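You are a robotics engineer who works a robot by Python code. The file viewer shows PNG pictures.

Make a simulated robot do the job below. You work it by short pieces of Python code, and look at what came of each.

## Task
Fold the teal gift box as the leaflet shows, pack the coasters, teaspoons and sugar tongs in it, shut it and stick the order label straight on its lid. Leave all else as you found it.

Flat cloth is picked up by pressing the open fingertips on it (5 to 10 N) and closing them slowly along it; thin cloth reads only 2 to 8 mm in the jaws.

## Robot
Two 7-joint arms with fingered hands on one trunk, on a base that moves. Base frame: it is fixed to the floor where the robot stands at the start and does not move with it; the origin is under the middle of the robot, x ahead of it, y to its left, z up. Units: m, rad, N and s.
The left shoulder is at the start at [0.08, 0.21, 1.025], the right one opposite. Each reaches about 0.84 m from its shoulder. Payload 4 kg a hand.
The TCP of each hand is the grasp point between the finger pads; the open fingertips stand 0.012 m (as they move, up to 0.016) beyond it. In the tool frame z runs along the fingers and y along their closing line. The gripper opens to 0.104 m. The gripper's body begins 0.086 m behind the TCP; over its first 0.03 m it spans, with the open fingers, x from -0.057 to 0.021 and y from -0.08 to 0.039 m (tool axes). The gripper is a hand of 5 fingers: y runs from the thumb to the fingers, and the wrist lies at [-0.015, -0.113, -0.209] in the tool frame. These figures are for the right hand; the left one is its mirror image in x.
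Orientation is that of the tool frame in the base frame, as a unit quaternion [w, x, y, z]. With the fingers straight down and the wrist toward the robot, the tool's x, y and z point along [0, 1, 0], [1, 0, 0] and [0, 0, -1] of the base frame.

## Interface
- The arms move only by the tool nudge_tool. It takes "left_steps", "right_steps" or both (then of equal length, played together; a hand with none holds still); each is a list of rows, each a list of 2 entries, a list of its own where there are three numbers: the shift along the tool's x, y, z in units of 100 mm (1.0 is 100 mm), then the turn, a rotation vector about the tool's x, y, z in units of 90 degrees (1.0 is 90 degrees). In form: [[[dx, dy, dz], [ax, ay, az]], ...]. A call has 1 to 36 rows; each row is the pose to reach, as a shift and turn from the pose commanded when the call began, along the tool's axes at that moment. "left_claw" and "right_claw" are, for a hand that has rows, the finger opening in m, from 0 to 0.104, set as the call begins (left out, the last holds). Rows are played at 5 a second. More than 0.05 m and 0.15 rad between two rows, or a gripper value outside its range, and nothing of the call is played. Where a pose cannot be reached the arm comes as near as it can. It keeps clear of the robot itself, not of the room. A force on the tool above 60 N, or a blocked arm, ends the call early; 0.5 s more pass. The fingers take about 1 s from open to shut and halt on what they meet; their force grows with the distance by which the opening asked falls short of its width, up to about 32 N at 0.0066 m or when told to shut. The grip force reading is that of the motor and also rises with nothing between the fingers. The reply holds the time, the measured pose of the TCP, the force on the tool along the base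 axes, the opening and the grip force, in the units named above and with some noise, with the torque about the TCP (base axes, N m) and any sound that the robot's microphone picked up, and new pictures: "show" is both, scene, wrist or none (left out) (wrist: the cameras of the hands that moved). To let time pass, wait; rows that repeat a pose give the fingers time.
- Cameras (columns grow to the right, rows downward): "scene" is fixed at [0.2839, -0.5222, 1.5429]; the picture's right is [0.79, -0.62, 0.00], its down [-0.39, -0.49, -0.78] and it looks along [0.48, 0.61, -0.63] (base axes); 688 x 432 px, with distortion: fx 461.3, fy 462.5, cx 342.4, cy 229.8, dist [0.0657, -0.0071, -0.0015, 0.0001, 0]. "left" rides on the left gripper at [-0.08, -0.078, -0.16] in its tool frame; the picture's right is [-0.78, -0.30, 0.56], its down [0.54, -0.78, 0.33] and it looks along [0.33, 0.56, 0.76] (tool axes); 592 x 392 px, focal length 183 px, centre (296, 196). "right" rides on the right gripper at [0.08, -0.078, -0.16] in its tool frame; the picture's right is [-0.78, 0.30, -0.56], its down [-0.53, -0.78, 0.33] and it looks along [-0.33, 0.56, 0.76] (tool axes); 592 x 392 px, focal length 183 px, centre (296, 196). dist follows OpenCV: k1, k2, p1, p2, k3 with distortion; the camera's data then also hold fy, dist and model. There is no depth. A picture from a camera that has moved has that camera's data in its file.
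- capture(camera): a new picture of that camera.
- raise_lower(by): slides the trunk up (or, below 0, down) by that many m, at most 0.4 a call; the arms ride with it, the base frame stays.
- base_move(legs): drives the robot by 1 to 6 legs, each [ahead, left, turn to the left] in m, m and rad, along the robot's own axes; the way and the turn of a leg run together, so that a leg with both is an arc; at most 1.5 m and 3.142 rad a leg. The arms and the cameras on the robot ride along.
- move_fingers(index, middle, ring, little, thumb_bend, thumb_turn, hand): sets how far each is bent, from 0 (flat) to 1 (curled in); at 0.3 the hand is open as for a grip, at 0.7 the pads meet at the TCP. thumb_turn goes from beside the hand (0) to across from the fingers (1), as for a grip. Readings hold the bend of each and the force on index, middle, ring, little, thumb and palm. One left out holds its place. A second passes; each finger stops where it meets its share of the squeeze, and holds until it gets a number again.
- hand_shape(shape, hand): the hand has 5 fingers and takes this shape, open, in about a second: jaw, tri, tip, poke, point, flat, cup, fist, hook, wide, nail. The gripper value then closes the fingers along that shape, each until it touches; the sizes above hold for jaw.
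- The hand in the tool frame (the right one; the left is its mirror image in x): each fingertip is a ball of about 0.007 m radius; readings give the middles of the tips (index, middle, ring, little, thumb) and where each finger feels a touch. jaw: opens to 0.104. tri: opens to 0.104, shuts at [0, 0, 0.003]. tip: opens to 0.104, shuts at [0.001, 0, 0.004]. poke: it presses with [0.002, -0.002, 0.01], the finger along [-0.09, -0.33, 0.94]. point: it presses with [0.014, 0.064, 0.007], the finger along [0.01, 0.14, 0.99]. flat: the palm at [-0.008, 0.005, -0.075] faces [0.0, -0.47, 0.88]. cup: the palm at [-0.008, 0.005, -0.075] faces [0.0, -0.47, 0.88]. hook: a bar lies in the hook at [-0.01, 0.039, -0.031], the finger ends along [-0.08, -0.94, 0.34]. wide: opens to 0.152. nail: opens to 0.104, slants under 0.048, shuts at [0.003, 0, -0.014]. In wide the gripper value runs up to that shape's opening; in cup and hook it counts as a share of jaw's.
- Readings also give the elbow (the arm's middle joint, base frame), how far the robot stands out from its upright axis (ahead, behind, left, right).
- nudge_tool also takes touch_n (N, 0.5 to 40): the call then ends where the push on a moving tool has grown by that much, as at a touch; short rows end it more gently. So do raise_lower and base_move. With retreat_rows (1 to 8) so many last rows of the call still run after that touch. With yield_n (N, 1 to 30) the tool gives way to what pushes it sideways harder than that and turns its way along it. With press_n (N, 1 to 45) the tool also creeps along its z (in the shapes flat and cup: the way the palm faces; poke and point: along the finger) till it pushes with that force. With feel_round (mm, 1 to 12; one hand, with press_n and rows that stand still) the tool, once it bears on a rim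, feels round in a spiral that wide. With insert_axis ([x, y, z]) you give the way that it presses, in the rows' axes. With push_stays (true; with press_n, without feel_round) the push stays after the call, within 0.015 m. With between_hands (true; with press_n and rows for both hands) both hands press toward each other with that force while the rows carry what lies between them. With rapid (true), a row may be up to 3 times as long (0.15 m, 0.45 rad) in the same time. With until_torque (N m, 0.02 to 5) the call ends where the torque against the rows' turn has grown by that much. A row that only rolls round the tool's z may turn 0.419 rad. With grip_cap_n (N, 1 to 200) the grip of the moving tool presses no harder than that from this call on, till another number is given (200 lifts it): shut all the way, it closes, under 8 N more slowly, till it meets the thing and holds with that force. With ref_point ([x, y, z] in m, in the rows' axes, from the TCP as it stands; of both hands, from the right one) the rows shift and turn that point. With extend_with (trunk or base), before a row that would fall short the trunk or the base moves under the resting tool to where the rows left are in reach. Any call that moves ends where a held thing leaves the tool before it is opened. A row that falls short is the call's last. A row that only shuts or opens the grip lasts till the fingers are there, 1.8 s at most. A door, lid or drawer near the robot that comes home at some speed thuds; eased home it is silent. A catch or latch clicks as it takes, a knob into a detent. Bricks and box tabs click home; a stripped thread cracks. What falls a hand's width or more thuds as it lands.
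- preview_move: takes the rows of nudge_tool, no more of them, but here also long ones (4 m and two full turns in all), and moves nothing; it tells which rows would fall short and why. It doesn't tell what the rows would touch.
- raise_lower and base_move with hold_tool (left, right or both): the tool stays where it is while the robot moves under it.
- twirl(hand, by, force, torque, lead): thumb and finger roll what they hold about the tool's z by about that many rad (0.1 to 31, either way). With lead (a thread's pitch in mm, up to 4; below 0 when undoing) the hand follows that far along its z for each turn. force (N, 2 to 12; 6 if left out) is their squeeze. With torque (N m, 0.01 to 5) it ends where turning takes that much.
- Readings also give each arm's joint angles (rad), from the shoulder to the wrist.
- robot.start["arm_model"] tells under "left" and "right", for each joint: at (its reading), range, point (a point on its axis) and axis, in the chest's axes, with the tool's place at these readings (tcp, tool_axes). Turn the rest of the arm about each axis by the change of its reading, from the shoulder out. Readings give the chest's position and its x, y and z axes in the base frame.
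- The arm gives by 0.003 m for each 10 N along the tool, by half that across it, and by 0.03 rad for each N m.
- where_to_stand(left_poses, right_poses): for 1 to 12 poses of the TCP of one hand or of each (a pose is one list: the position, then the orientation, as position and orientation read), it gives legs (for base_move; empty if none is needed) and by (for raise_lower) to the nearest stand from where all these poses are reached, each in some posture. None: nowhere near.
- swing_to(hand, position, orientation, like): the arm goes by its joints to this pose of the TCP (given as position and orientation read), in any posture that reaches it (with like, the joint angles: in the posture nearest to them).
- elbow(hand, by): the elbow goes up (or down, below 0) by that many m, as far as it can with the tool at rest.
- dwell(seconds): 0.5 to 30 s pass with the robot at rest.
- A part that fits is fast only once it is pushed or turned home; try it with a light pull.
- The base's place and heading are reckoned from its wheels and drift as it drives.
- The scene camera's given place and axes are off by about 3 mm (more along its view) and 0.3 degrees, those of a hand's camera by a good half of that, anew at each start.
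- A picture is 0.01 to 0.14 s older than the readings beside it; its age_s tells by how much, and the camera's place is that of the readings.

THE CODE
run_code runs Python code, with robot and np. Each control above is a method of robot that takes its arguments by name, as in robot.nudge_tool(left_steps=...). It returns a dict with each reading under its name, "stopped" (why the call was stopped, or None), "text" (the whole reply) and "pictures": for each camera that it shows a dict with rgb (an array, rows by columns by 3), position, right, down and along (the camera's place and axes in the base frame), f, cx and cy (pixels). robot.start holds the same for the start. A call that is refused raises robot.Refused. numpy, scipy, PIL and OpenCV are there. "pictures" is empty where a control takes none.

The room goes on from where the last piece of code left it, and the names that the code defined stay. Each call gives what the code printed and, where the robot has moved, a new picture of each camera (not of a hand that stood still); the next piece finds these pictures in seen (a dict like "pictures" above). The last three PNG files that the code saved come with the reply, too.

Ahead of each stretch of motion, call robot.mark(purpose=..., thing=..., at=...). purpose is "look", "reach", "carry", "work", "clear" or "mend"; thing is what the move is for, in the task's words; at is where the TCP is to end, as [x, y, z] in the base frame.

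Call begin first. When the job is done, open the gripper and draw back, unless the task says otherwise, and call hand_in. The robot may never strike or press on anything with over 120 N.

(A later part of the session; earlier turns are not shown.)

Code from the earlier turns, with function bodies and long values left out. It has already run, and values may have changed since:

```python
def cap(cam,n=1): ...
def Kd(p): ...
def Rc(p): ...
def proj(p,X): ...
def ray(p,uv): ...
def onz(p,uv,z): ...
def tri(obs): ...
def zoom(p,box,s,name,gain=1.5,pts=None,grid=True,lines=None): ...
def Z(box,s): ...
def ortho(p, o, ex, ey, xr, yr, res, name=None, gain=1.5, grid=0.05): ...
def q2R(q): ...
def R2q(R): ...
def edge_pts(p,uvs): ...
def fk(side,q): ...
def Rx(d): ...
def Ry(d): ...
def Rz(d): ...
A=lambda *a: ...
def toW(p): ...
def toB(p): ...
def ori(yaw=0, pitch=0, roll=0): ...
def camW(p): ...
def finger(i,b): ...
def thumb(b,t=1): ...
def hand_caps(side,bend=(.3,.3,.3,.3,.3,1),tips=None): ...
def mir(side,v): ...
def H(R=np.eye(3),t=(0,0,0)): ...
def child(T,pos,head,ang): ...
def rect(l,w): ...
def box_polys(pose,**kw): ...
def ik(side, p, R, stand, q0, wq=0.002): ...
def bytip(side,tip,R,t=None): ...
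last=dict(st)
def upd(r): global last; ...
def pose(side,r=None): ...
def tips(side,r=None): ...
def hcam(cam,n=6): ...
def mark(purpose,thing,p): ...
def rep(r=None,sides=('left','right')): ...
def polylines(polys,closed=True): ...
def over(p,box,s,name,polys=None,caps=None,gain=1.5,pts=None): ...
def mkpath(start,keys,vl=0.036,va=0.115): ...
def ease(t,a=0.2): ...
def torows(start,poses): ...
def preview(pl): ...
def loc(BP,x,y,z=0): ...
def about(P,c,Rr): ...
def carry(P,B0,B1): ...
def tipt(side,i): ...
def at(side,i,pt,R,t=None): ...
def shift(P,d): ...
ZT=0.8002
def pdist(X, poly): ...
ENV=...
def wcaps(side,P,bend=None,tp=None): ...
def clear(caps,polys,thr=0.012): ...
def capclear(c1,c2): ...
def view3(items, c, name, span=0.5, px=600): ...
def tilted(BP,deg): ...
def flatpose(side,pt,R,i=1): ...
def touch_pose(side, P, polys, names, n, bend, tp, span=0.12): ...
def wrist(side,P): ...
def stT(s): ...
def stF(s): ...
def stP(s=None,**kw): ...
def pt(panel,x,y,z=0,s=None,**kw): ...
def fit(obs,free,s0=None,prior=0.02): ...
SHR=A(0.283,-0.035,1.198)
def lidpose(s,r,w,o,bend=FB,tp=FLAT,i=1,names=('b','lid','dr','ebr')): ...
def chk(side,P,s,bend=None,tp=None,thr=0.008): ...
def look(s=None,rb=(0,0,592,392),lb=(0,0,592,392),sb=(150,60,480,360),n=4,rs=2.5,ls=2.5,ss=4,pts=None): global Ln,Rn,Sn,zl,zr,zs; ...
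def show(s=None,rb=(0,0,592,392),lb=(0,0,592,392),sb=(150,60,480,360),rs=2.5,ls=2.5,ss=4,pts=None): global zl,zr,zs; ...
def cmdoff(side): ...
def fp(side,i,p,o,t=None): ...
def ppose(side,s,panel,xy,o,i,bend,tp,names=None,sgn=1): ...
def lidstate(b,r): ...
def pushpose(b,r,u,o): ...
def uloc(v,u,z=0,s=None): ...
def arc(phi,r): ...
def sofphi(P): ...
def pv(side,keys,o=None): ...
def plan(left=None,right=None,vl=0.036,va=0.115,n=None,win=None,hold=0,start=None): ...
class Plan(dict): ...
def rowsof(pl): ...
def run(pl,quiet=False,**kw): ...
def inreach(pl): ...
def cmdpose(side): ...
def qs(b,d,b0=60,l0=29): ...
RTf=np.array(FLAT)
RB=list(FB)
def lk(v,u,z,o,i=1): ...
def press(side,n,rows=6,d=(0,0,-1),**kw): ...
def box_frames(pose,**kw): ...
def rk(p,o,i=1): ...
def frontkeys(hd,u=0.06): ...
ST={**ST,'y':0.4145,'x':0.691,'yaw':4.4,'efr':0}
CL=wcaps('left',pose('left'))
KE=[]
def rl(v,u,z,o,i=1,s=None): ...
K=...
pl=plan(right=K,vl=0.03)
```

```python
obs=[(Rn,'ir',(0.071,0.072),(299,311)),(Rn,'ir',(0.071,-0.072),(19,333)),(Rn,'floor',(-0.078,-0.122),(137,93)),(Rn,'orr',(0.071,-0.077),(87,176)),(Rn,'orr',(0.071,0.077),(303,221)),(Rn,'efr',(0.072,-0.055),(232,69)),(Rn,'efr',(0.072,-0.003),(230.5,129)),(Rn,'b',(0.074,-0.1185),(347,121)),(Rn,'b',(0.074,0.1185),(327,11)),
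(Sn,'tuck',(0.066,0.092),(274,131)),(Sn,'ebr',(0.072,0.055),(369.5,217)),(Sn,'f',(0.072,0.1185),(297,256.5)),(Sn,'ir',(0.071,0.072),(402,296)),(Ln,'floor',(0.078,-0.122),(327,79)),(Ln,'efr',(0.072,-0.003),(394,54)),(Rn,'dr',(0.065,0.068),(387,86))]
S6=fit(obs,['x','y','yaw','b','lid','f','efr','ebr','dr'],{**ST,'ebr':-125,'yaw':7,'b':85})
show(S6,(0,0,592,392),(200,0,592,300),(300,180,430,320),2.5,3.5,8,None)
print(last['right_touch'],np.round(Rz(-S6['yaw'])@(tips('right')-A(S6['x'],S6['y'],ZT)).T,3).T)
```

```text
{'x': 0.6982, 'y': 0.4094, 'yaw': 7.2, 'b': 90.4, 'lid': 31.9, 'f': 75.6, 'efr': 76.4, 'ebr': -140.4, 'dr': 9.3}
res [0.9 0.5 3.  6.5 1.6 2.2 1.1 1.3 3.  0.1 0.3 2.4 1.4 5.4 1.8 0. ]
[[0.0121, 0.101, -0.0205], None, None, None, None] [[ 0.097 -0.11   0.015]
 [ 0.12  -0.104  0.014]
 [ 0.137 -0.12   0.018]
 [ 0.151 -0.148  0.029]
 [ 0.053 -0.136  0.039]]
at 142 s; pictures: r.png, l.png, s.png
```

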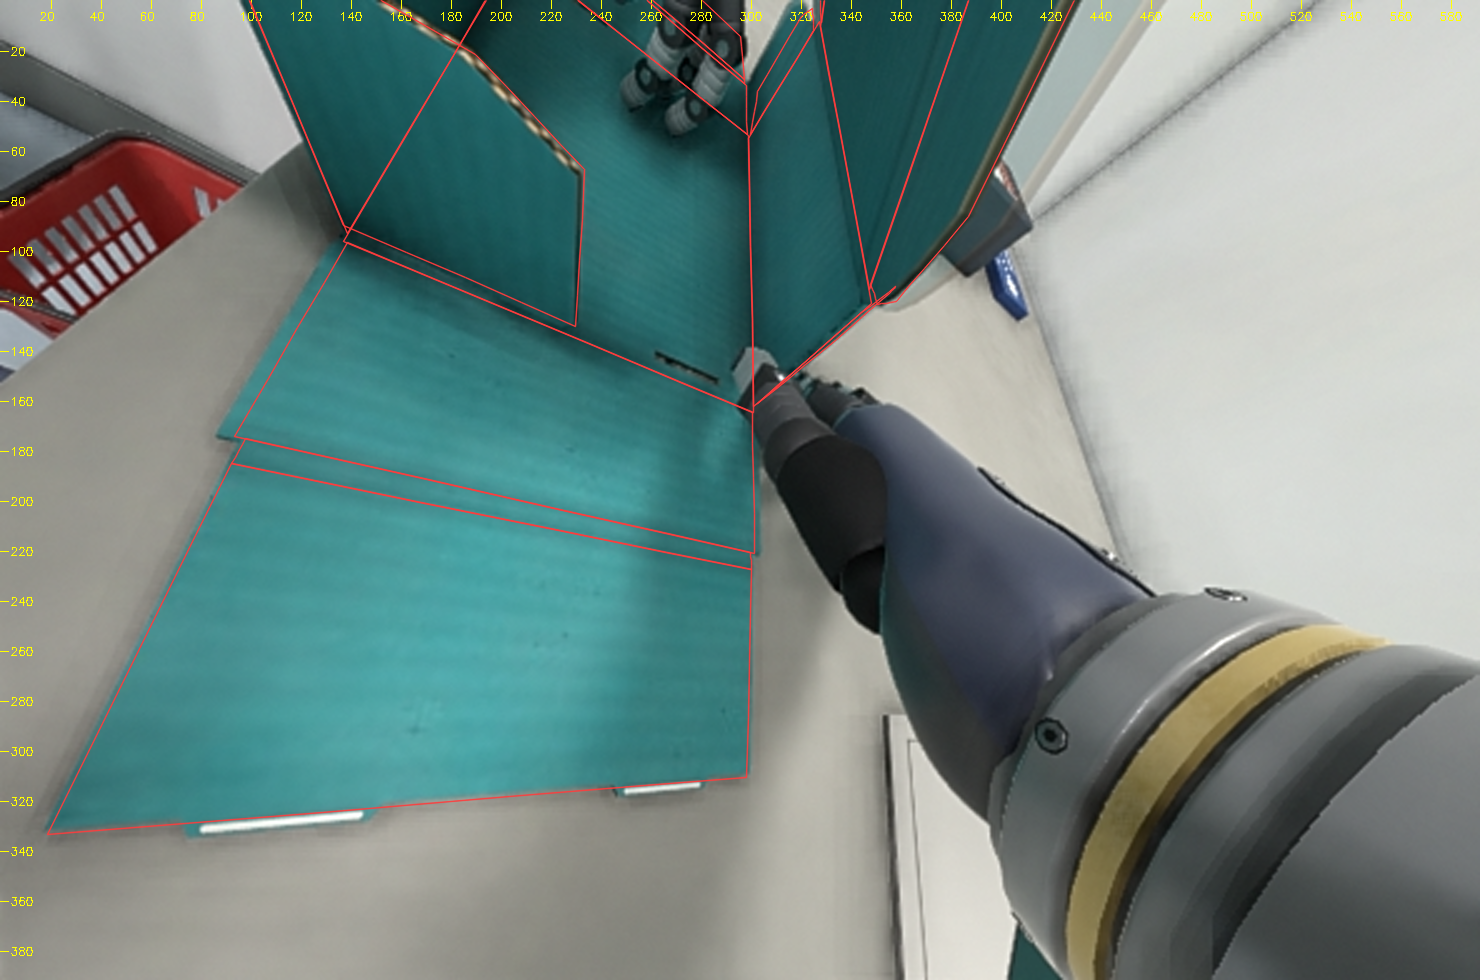

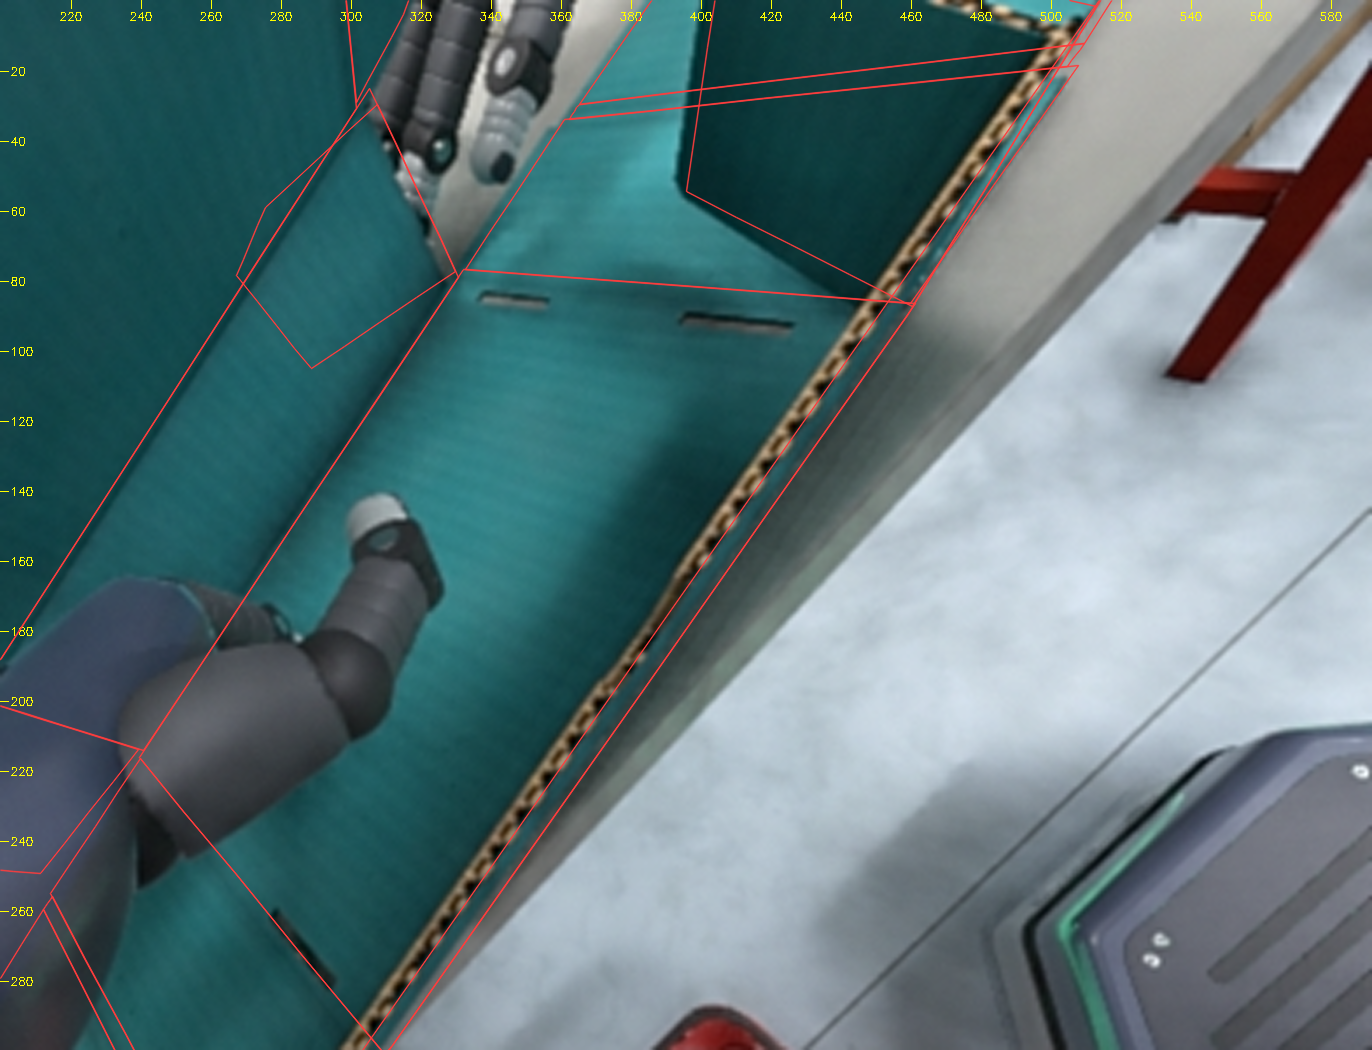

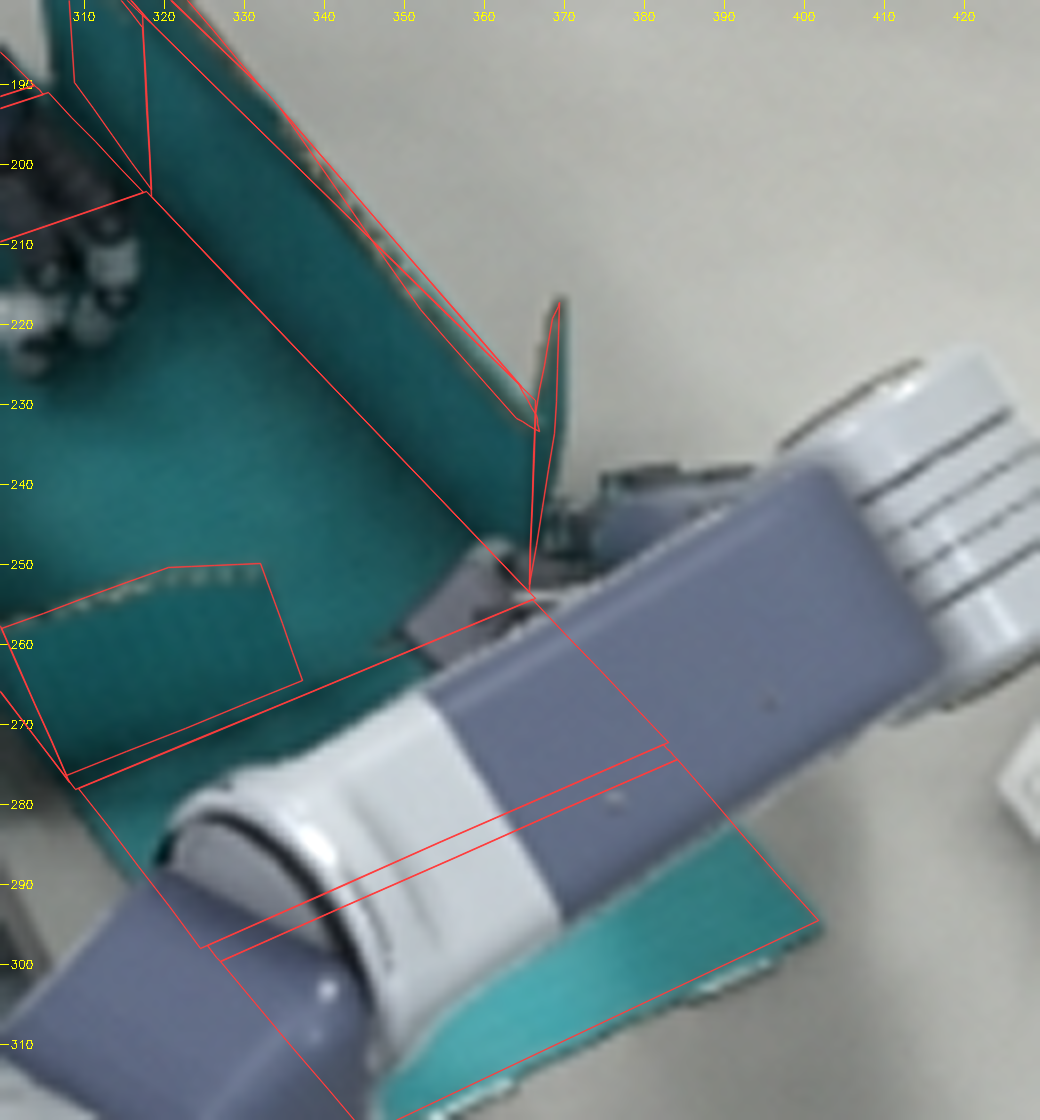

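```python
ST={**S6,'ebr':-75,'b':85,'lid':34}
piv=tips('left')[1].copy()
def yawed(s,dy):
    c=piv+Rz(dy)@(A(s['x'],s['y'],piv[2])-piv); return {**s,'x':c[0],'y':c[1],'yaw':s['yaw']+dy}
P0=pose('right'); hd=P0[1][:,1].copy(); hd[2]=0; hd/=np.linalg.norm(hd)
K=[shift(P0,-0.04*hd+A(0,0,0.004)),shift(P0,-0.075*hd+A(0,0,0.008)),rl(0.098,-0.222,0.022,(68,-10,0)),rl(0.089,-0.235,0.011,(68,-15,0))]
pl=plan(right=K,vl=0.028); assert inreach(pl)
print([min(list(clear(wcaps('right',P,RB,RTf),{**stP(ST),**ENV},0.1).values())+[99]) for P in pl['right']])
Kp=[at('right',1,uloc(0.079,-0.235,0.011,yawed(ST,d)),K[-1][1],RTf[1]) for d in (0,-5,-10,-14.5)]
print(pv('right',K+Kp))
mark('mend','teal gift box: free the ear, go to the side flap edge',K[-1][0])
r=run(pl)
P=pose('right'); pl=plan(right=Kp,vl=0.012); pl['right']=[P]*3+pl['right']
mark('mend','teal gift box: turn the blank to the table edge',Kp[-1][0])
r=run(pl,press_n=5,insert_axis=[float(x) for x in P[1].T@A(0,0,-1)]); print(np.round(tips('right'),4))
S7=yawed(ST,-14.5)
look(S7,(0,0,592,392),(200,0,592,300),(220,130,430,340),4,2.5,3.5,5)
```

```text
[-8, 4, 13, 14, 18, 10, 4]
every row is in reach
t 143.4 stopped: None []
right p [0.777  0.0877 0.8215] F [-0.5  0.5  0.4] ff [0.0, 0.1, 0.0, 0.0, 0.1, 0.0] bend [0.0, 0.0, 0.0, 0.0, 0.7, 0.0] w 0.096 q [ 0.08  0.87 -0.46  0.92  0.68 -1.52 -1.02]
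["right joints allow a turn about the tool's z of: [2.793, -0.698]"]
 err right [-0.8  0.8  1.2] mm [0.1 0.1 0.7] rows 7
t 146.2 stopped: None []
right p [0.6971 0.0714 0.8099] F [5.6 2.8 5.7] ff [0.0, 7.2, 0.0, 0.0, 0.0, 0.1] bend [0.0, 0.0, 0.0, 0.0, 0.7, 0.0] w 0.096 q [ 0.21  0.58 -0.49  1.35  0.6  -1.63 -0.95]
["right joints allow a turn about the tool's z of: [3.665, -1.745]"]
 err right [  2.8   0.2 -10.4] mm [ 0.9 -0.7 -0.8] rows 12
[[0.7115 0.17   0.8109]
 [0.7365 0.1732 0.8047]
 [0.7559 0.1593 0.8101]
 [0.7725 0.1362 0.8264]
 [0.6746 0.1453 0.8418]]
at 146 s; pictures: scene, right, r.png, l.png, s.png
```

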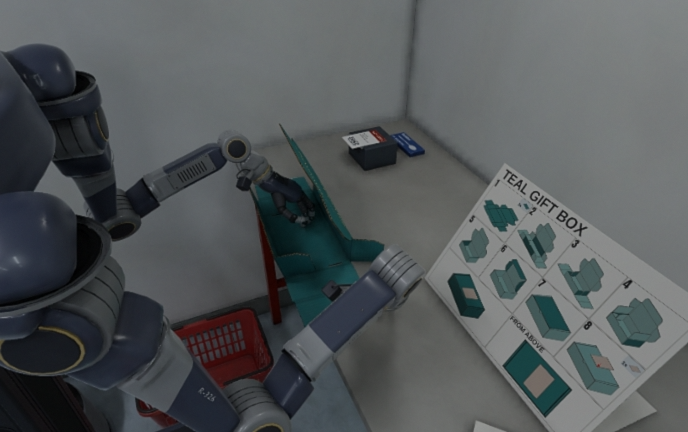

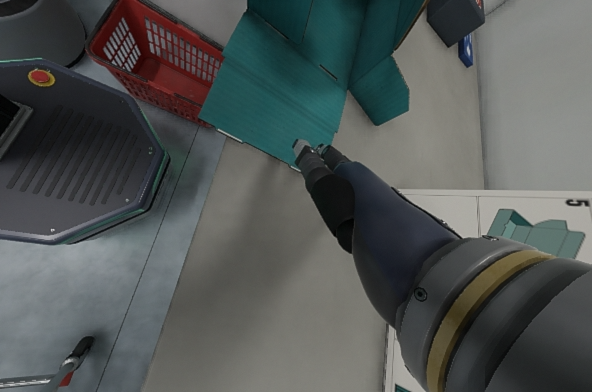

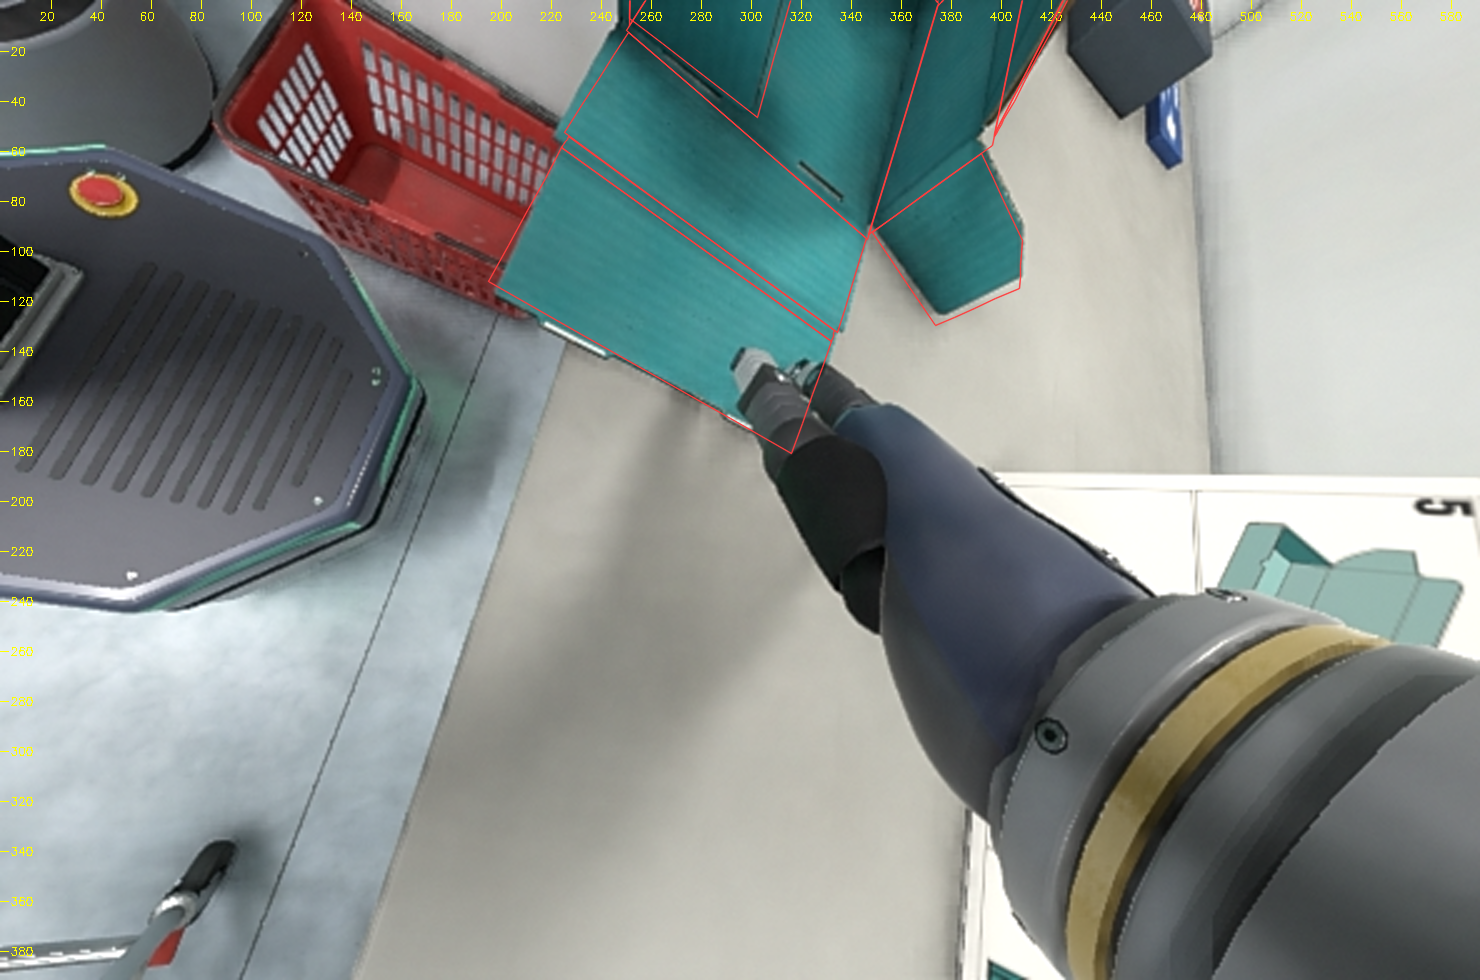

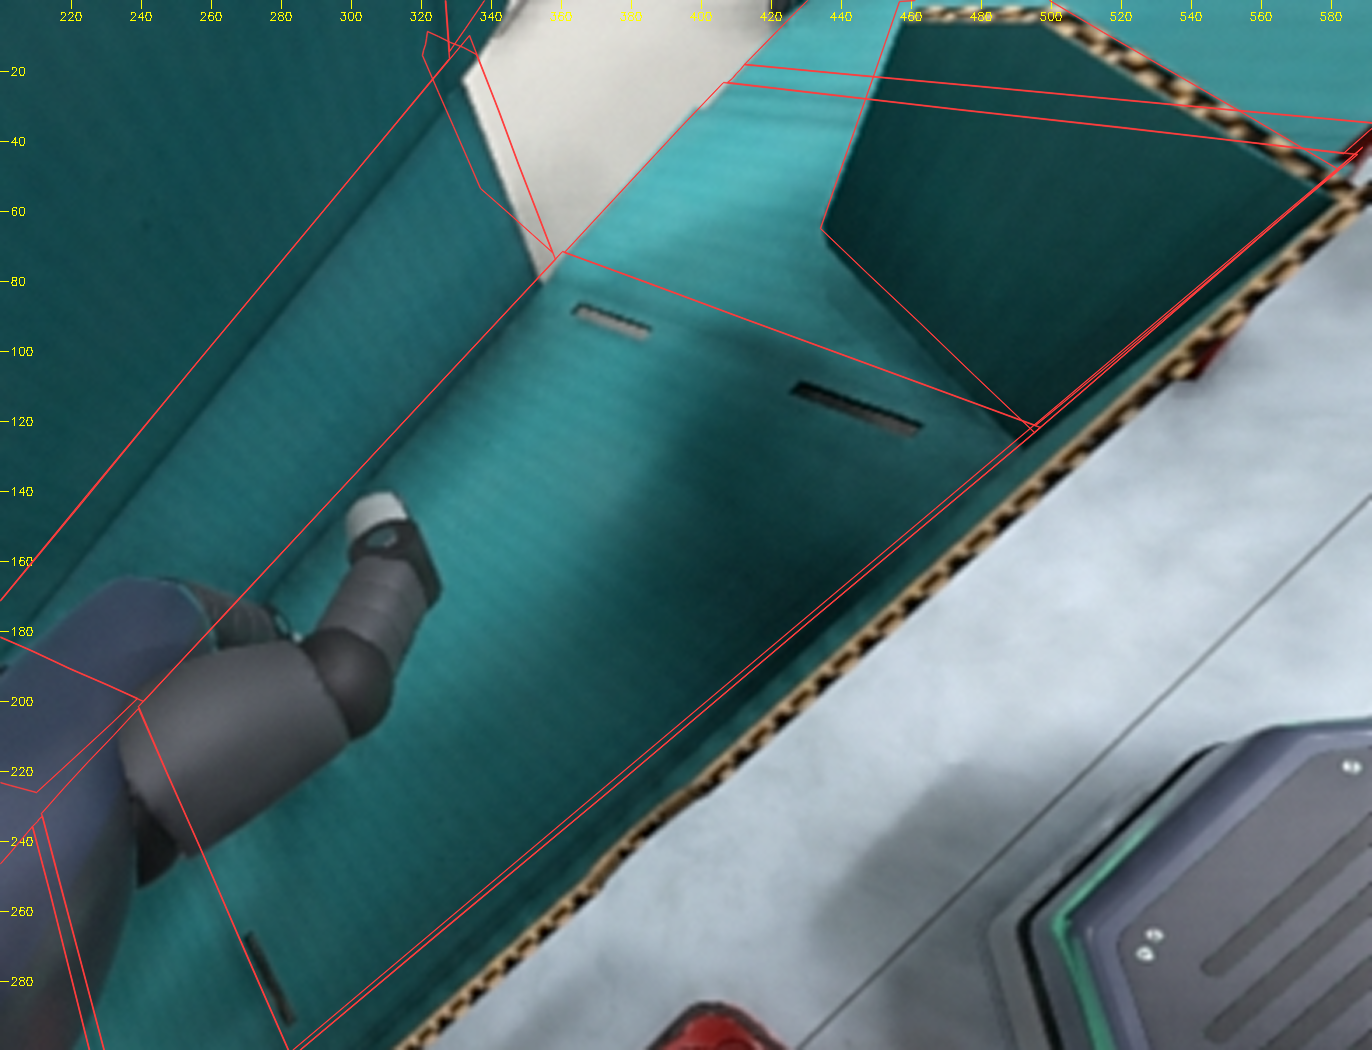

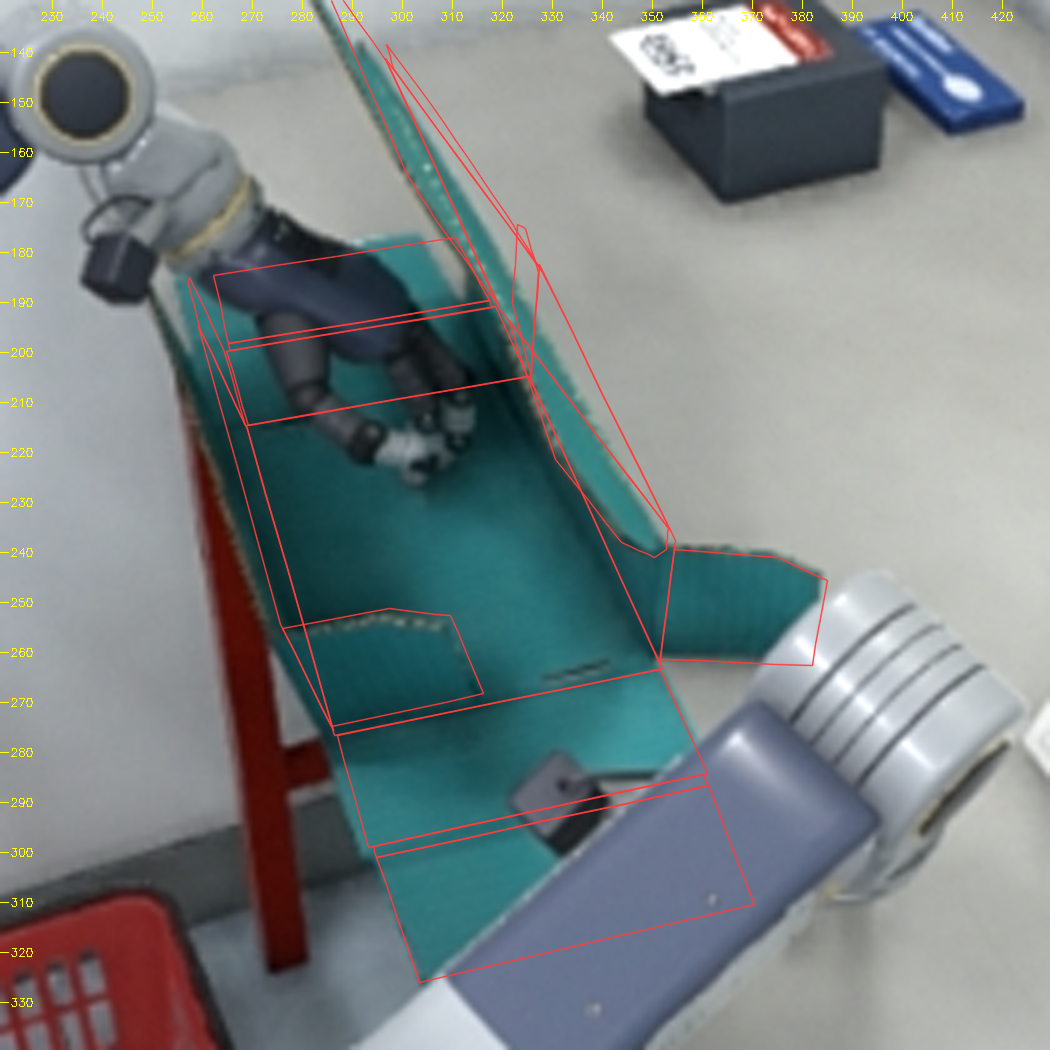

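```python
obs=[(Rn,'ir',(0.071,-0.072),(197,116)),(Rn,'floor',(0.078,-0.122),(347,93)),(Rn,'orr',(0.071,-0.079),(221,55)),(Rn,'orr',(0.071,0.079),(337,131)),(Rn,'efr',(0.072,-0.003),(298,45)),(Rn,'b',(0.074,-0.1185),(391,55)),(Rn,'ebr',(0.072,0.003),(376,126)),(Rn,'ebr',(0.072,0.055),(408,111)),
(Sn,'tuck',(0.066,0.092),(279.5,124)),(Sn,'il',(0.071,-0.072),(303.5,176)),(Sn,'ir',(0.071,-0.072),(303.5,326)),(Sn,'orr',(0.071,-0.079),(292,301.5)),(Sn,'f',(0.072,0.1185),(275,256)),(Sn,'ebr',(0.072,0.055),(384,244.5)),(Sn,'floor',(0.078,-0.122),(351,263)),(Ln,'floor',(0.078,-0.122),(355,80)),(Ln,'efr',(0.072,-0.003),(436,69)),(Ln,'f',(0.072,0.1185),(584,57))]
ST=fit(obs,['x','y','yaw','b','lid','f','efr','ebr'],S7)
CL=wcaps('left',pose('left'))
def ekey(e,a,h,o,i,off=0.008,b=87):
    s={**ST,'ebr':e,'b':b}; T=stF(s)['ebr'][0]; X=T[:3,:3]@A(a,h,-off)+T[:3,3]
    P=at('right',i,X,ori(o[0]+s['yaw'],o[1],o[2]),RTf[i])
    print(e,np.round(Rz(-s['yaw'])@(X-A(s['x'],s['y'],ZT)),3),round(np.linalg.norm(wrist('right',P)-SHR),3),clear(wcaps('right',P,RB,RTf),{**stP(s),**ENV},0.012),capclear(wcaps('right',P,RB,RTf),CL)[0])
    return P
E0=ekey(-77,0.058,0.085,(84,-24,0),0,0.036)
KE=[E0,ekey(-77,0.058,0.036,(84,-28,0),0,0.040),ekey(-50,0.058,0.034,(88,-26,0),0,0.026),ekey(-20,0.056,0.028,(94,-16,0),0,0.012),ekey(5,0.055,0.022,(100,-4,0),0),ekey(32,0.056,0.02,(102,3,0),0),ekey(62,0.05,0.019,(98,4,0),1),ekey(92,0.05,0.019,(92,4,0),1),ekey(122,0.052,0.019,(86,4,0),1)]
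```

```text
{'x': 0.6807, 'y': 0.4199, 'yaw': -6.2, 'b': 85.7, 'lid': 33.8, 'f': 76.6, 'efr': 73.1, 'ebr': -73.6}
res [ 5.6  1.5  6.7  1.2  2.7  5.4  1.9  0.9  0.3  3.6  1.5  3.3  2.5  1.   1.4  5.   2.2 10.5]
-77 [ 0.147 -0.096  0.083] 0.583 {} 0.16
-77 [ 0.145 -0.093  0.034] 0.6 {'th/ebr': 5} 0.146
-50 [ 0.141 -0.136  0.032] 0.579 {'th/ebr': 7, 'f0/ebr': 8} 0.178
-20 [ 0.11  -0.167  0.028] 0.543 {'f0/ebr': 0} 0.186
5 [ 0.082 -0.174  0.023] 0.537 {'f0/ebr': 1, 'f1/table': 10} 0.178
32 [ 0.056 -0.17   0.022] 0.529 {'f0/ebr': 1, 'f1/orr': 9, 'f1/table': 10, 'f1/ebr': 11} 0.162
62 [ 0.039 -0.149  0.022] 0.481 {'f1/ebr': 1, 'f0/ebr': 3} 0.139
92 [ 0.029 -0.125  0.023] 0.458 {'f1/ebr': 1, 'f2/ebr': 8} 0.114
122 [ 0.031 -0.098  0.023] 0.448 {'f2/ebr': -1, 'th/efr': 0, 'f1/ebr': 1, 'f3/b': 11, 'f3/ebr': 11} 0.091
at 146 s; pictures: none, as the robot has not moved
```

```python
ST.update(y=0.416,x=0.680,yaw=-5.8,ebr=-75,efr=76)
E0=ekey(-75,0.048,0.088,(76,-24,0),0,0.034)
KE=[ekey(-75,0.048,0.043,(76,-28,0),0,0.036),ekey(-50,0.05,0.043,(84,-28,0),0,0.022),ekey(-20,0.052,0.04,(92,-22,0),0,0.012),ekey(8,0.052,0.026,(100,-8,0),0),ekey(30,0.054,0.021,(102,2,0),0)]
Pc=cmdpose('right'); P0=pose('right'); print(np.round(Pc[0]-P0[0],4))
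K=[shift(P0,(0.004,0,0.012)),shift(P0,(0.012,0.012,0.06)),shift(E0,(-0.02,-0.05,0.004)),E0]+KE
pl=plan(right=K,start={'right':Pc},vl=0.024); assert inreach(pl)
print([min(list(clear(wcaps('right',P,RB,RTf),{**stP(ST),**ENV},0.1).values())+[99]) for P in pl['right']])
mark('mend','teal gift box: swing the back right ear back in',K[-1][0])
r=run(pl); print(np.round(tips('right'),4))
look({**ST,'ebr':30},(100,0,500,250),(200,0,592,300),(220,130,430,340),4,3.5,3.5,5)
```

```text
-75 [ 0.138 -0.098  0.086] 0.559 {} 0.153
-75 [ 0.136 -0.096  0.041] 0.576 {'th/ebr': 9} 0.139
-50 [ 0.133 -0.134  0.042] 0.568 {'f0/ebr': 6} 0.171
-20 [ 0.109 -0.163  0.04 ] 0.541 {'f0/ebr': 1} 0.184
8 [ 0.08  -0.171  0.027] 0.532 {'f0/ebr': 1} 0.177
30 [ 0.059 -0.169  0.023] 0.531 {'f0/ebr': 1, 'f1/orr': 10, 'f1/table': 11, 'f1/ebr': 12} 0.165
[-0.0047 -0.0002 -0.0023]
[-6, 1, 14, 33, 54, 61, 45, 32, 27, 19, 26, 32, 13, 5, -7, 6, 17, 19, 14, 12, 11, 10, 10]
t 151.2 stopped: None []
right p [0.745  0.1492 0.7943] F [ 0.  -0.5  0. ] ff [0.2, 0.0, 0.0, 0.0, 0.1, 0.0] bend [0.0, 0.0, 0.0, 0.0, 0.7, 0.0] w 0.0002 q [ 0.    0.81 -0.33  0.81  0.91 -1.52 -1.47]
["right joints allow a turn about the tool's z of: [3.491, -0.524]"]
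 err right [ 1.4  0.9 -1. ] mm [-0.2  0.4  0.9] rows 23
[[0.7213 0.2421 0.8211]
 [0.7438 0.2545 0.8176]
 [0.7661 0.2492 0.8212]
 [0.7909 0.2306 0.8317]
 [0.6978 0.1977 0.8433]]
at 151 s; pictures: scene, right, r.png, l.png, s.png
```

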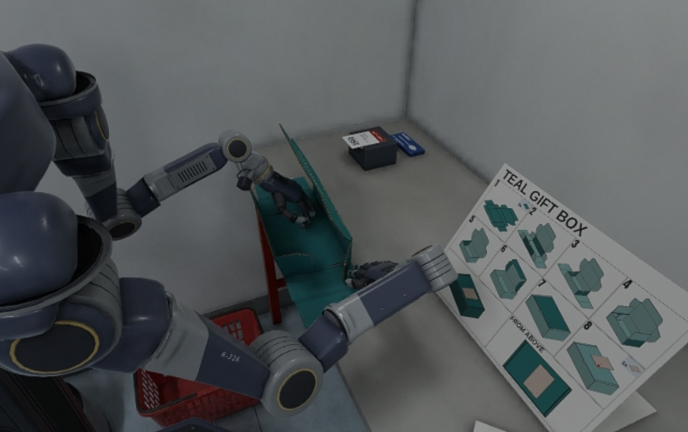

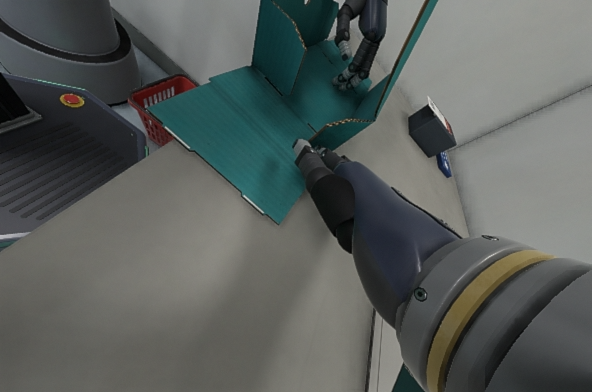

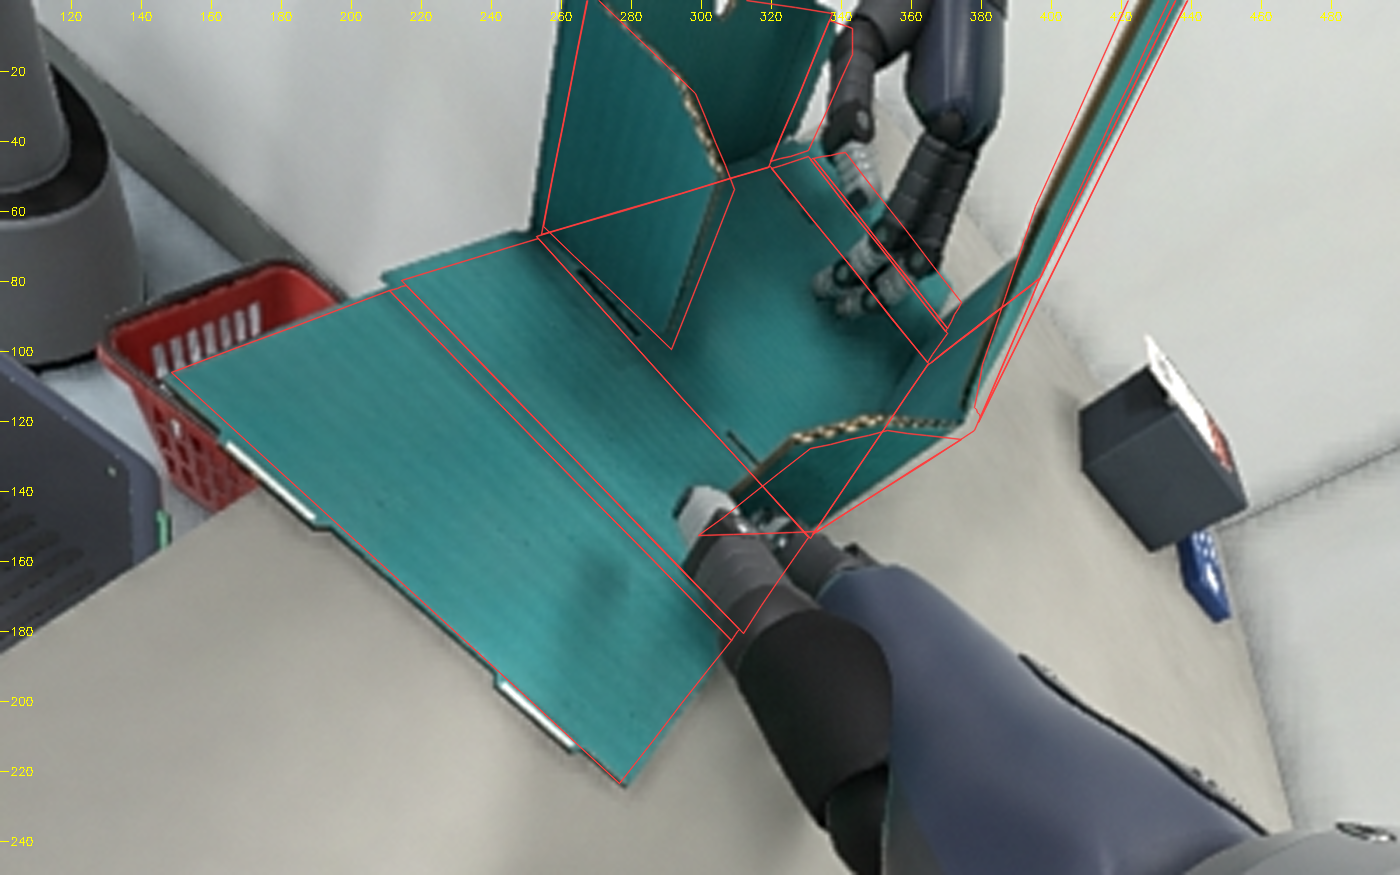

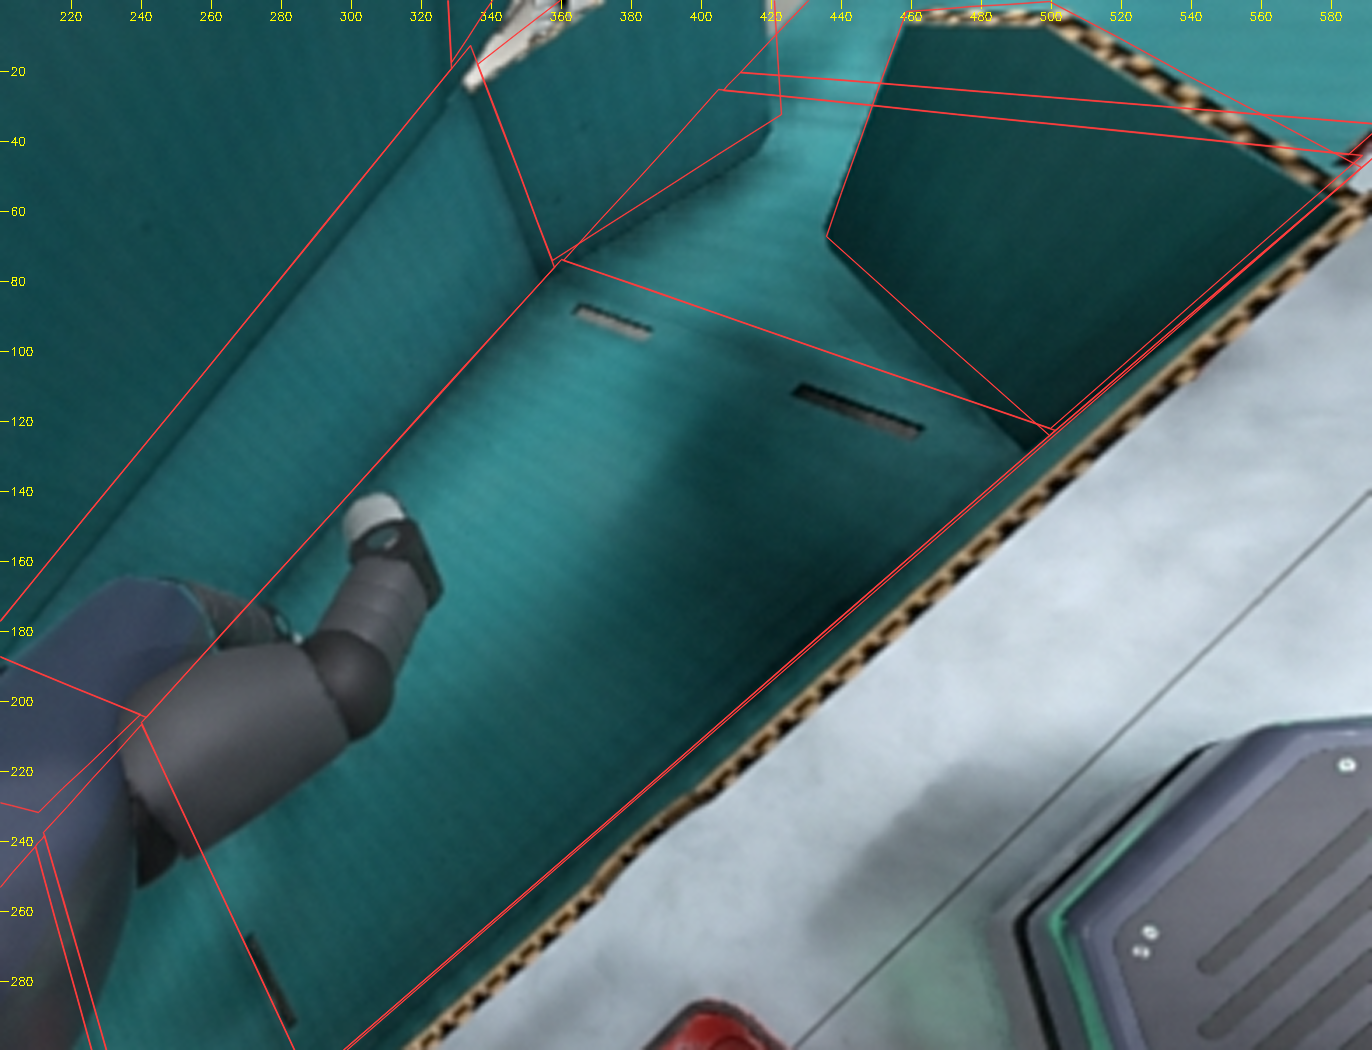

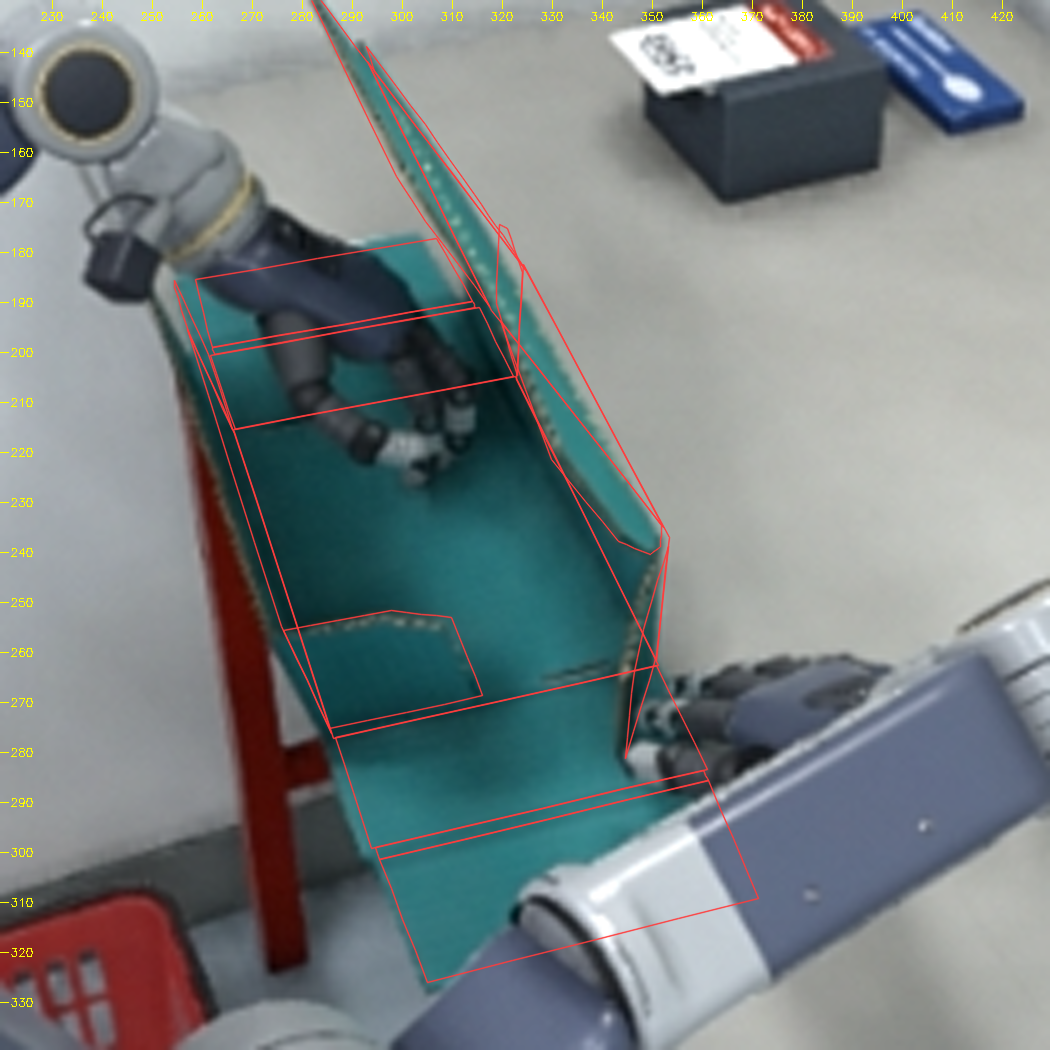

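```python
KE=[ekey(62,0.05,0.019,(98,4,0),1),ekey(92,0.05,0.019,(92,4,0),1),ekey(127,0.052,0.019,(86,4,0),1)]
pl=plan(right=KE,vl=0.018,hold=1); assert inreach(pl)
mark('mend','teal gift box: fold the back right ear in again',KE[-1][0])
r=run(pl)
P0=KE[-1]; hd=P0[1][:,1].copy(); hd[2]=0; hd/=np.linalg.norm(hd)
K=[shift(P0,-0.105*hd+A(0,0,0.004))]
pl=plan(right=K,vl=0.028); assert inreach(pl)
mark('clear','teal gift box: back right ear',K[-1][0])
r=run(pl)
ST['ebr']=70
look(ST,(100,0,500,250),(200,0,592,300),(220,130,430,340),4,3.5,3.5,5)
```

```text
62 [ 0.039 -0.149  0.022] 0.482 {'f1/ebr': 1, 'f0/ebr': 3} 0.143
92 [ 0.029 -0.125  0.023] 0.458 {'f1/ebr': 1, 'f2/ebr': 8, 'f0/efr': 11} 0.118
127 [ 0.033 -0.094  0.023] 0.452 {'f2/ebr': -3, 'th/efr': -1, 'f1/ebr': 1, 'f3/ebr': 6, 'f3/b': 6} 0.091
t 153.4 stopped: None []
right p [0.6727 0.2185 0.7973] F [-0.5 -1.9  0.1] ff [0.0, 0.0, 0.8, 0.0, 0.1, 0.0] bend [0.01, 0.0, 0.0, 0.0, 0.7, 0.0] w 0.0002 q [-0.08  0.47 -0.35  1.31  0.75 -1.35 -0.99]
["right joints allow a turn about the tool's z of: [3.84, -2.094]"]
 err right [-1.5 -0.4  0.7] mm [ 0.3 -0.2 -0.1] rows 10
t 155.0 stopped: None []
right p [0.6585 0.1141 0.801 ] F [-0.9 -0.1  0.7] ff [0.0, 0.0, 0.1, 0.0, 0.0, 0.1] bend [0.01, 0.0, 0.0, 0.0, 0.7, 0.0] w 0.0002 q [ 0.15  0.36 -0.27  1.47  0.78 -1.56 -1.18]
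["right joints allow a turn about the tool's z of: [4.363, -2.443]"]
 err right [ 2.2 -1.4  0.4] mm [ 0.2 -0.1 -0.1] rows 5
at 155 s; pictures: scene, right, r.png, l.png, s.png
```

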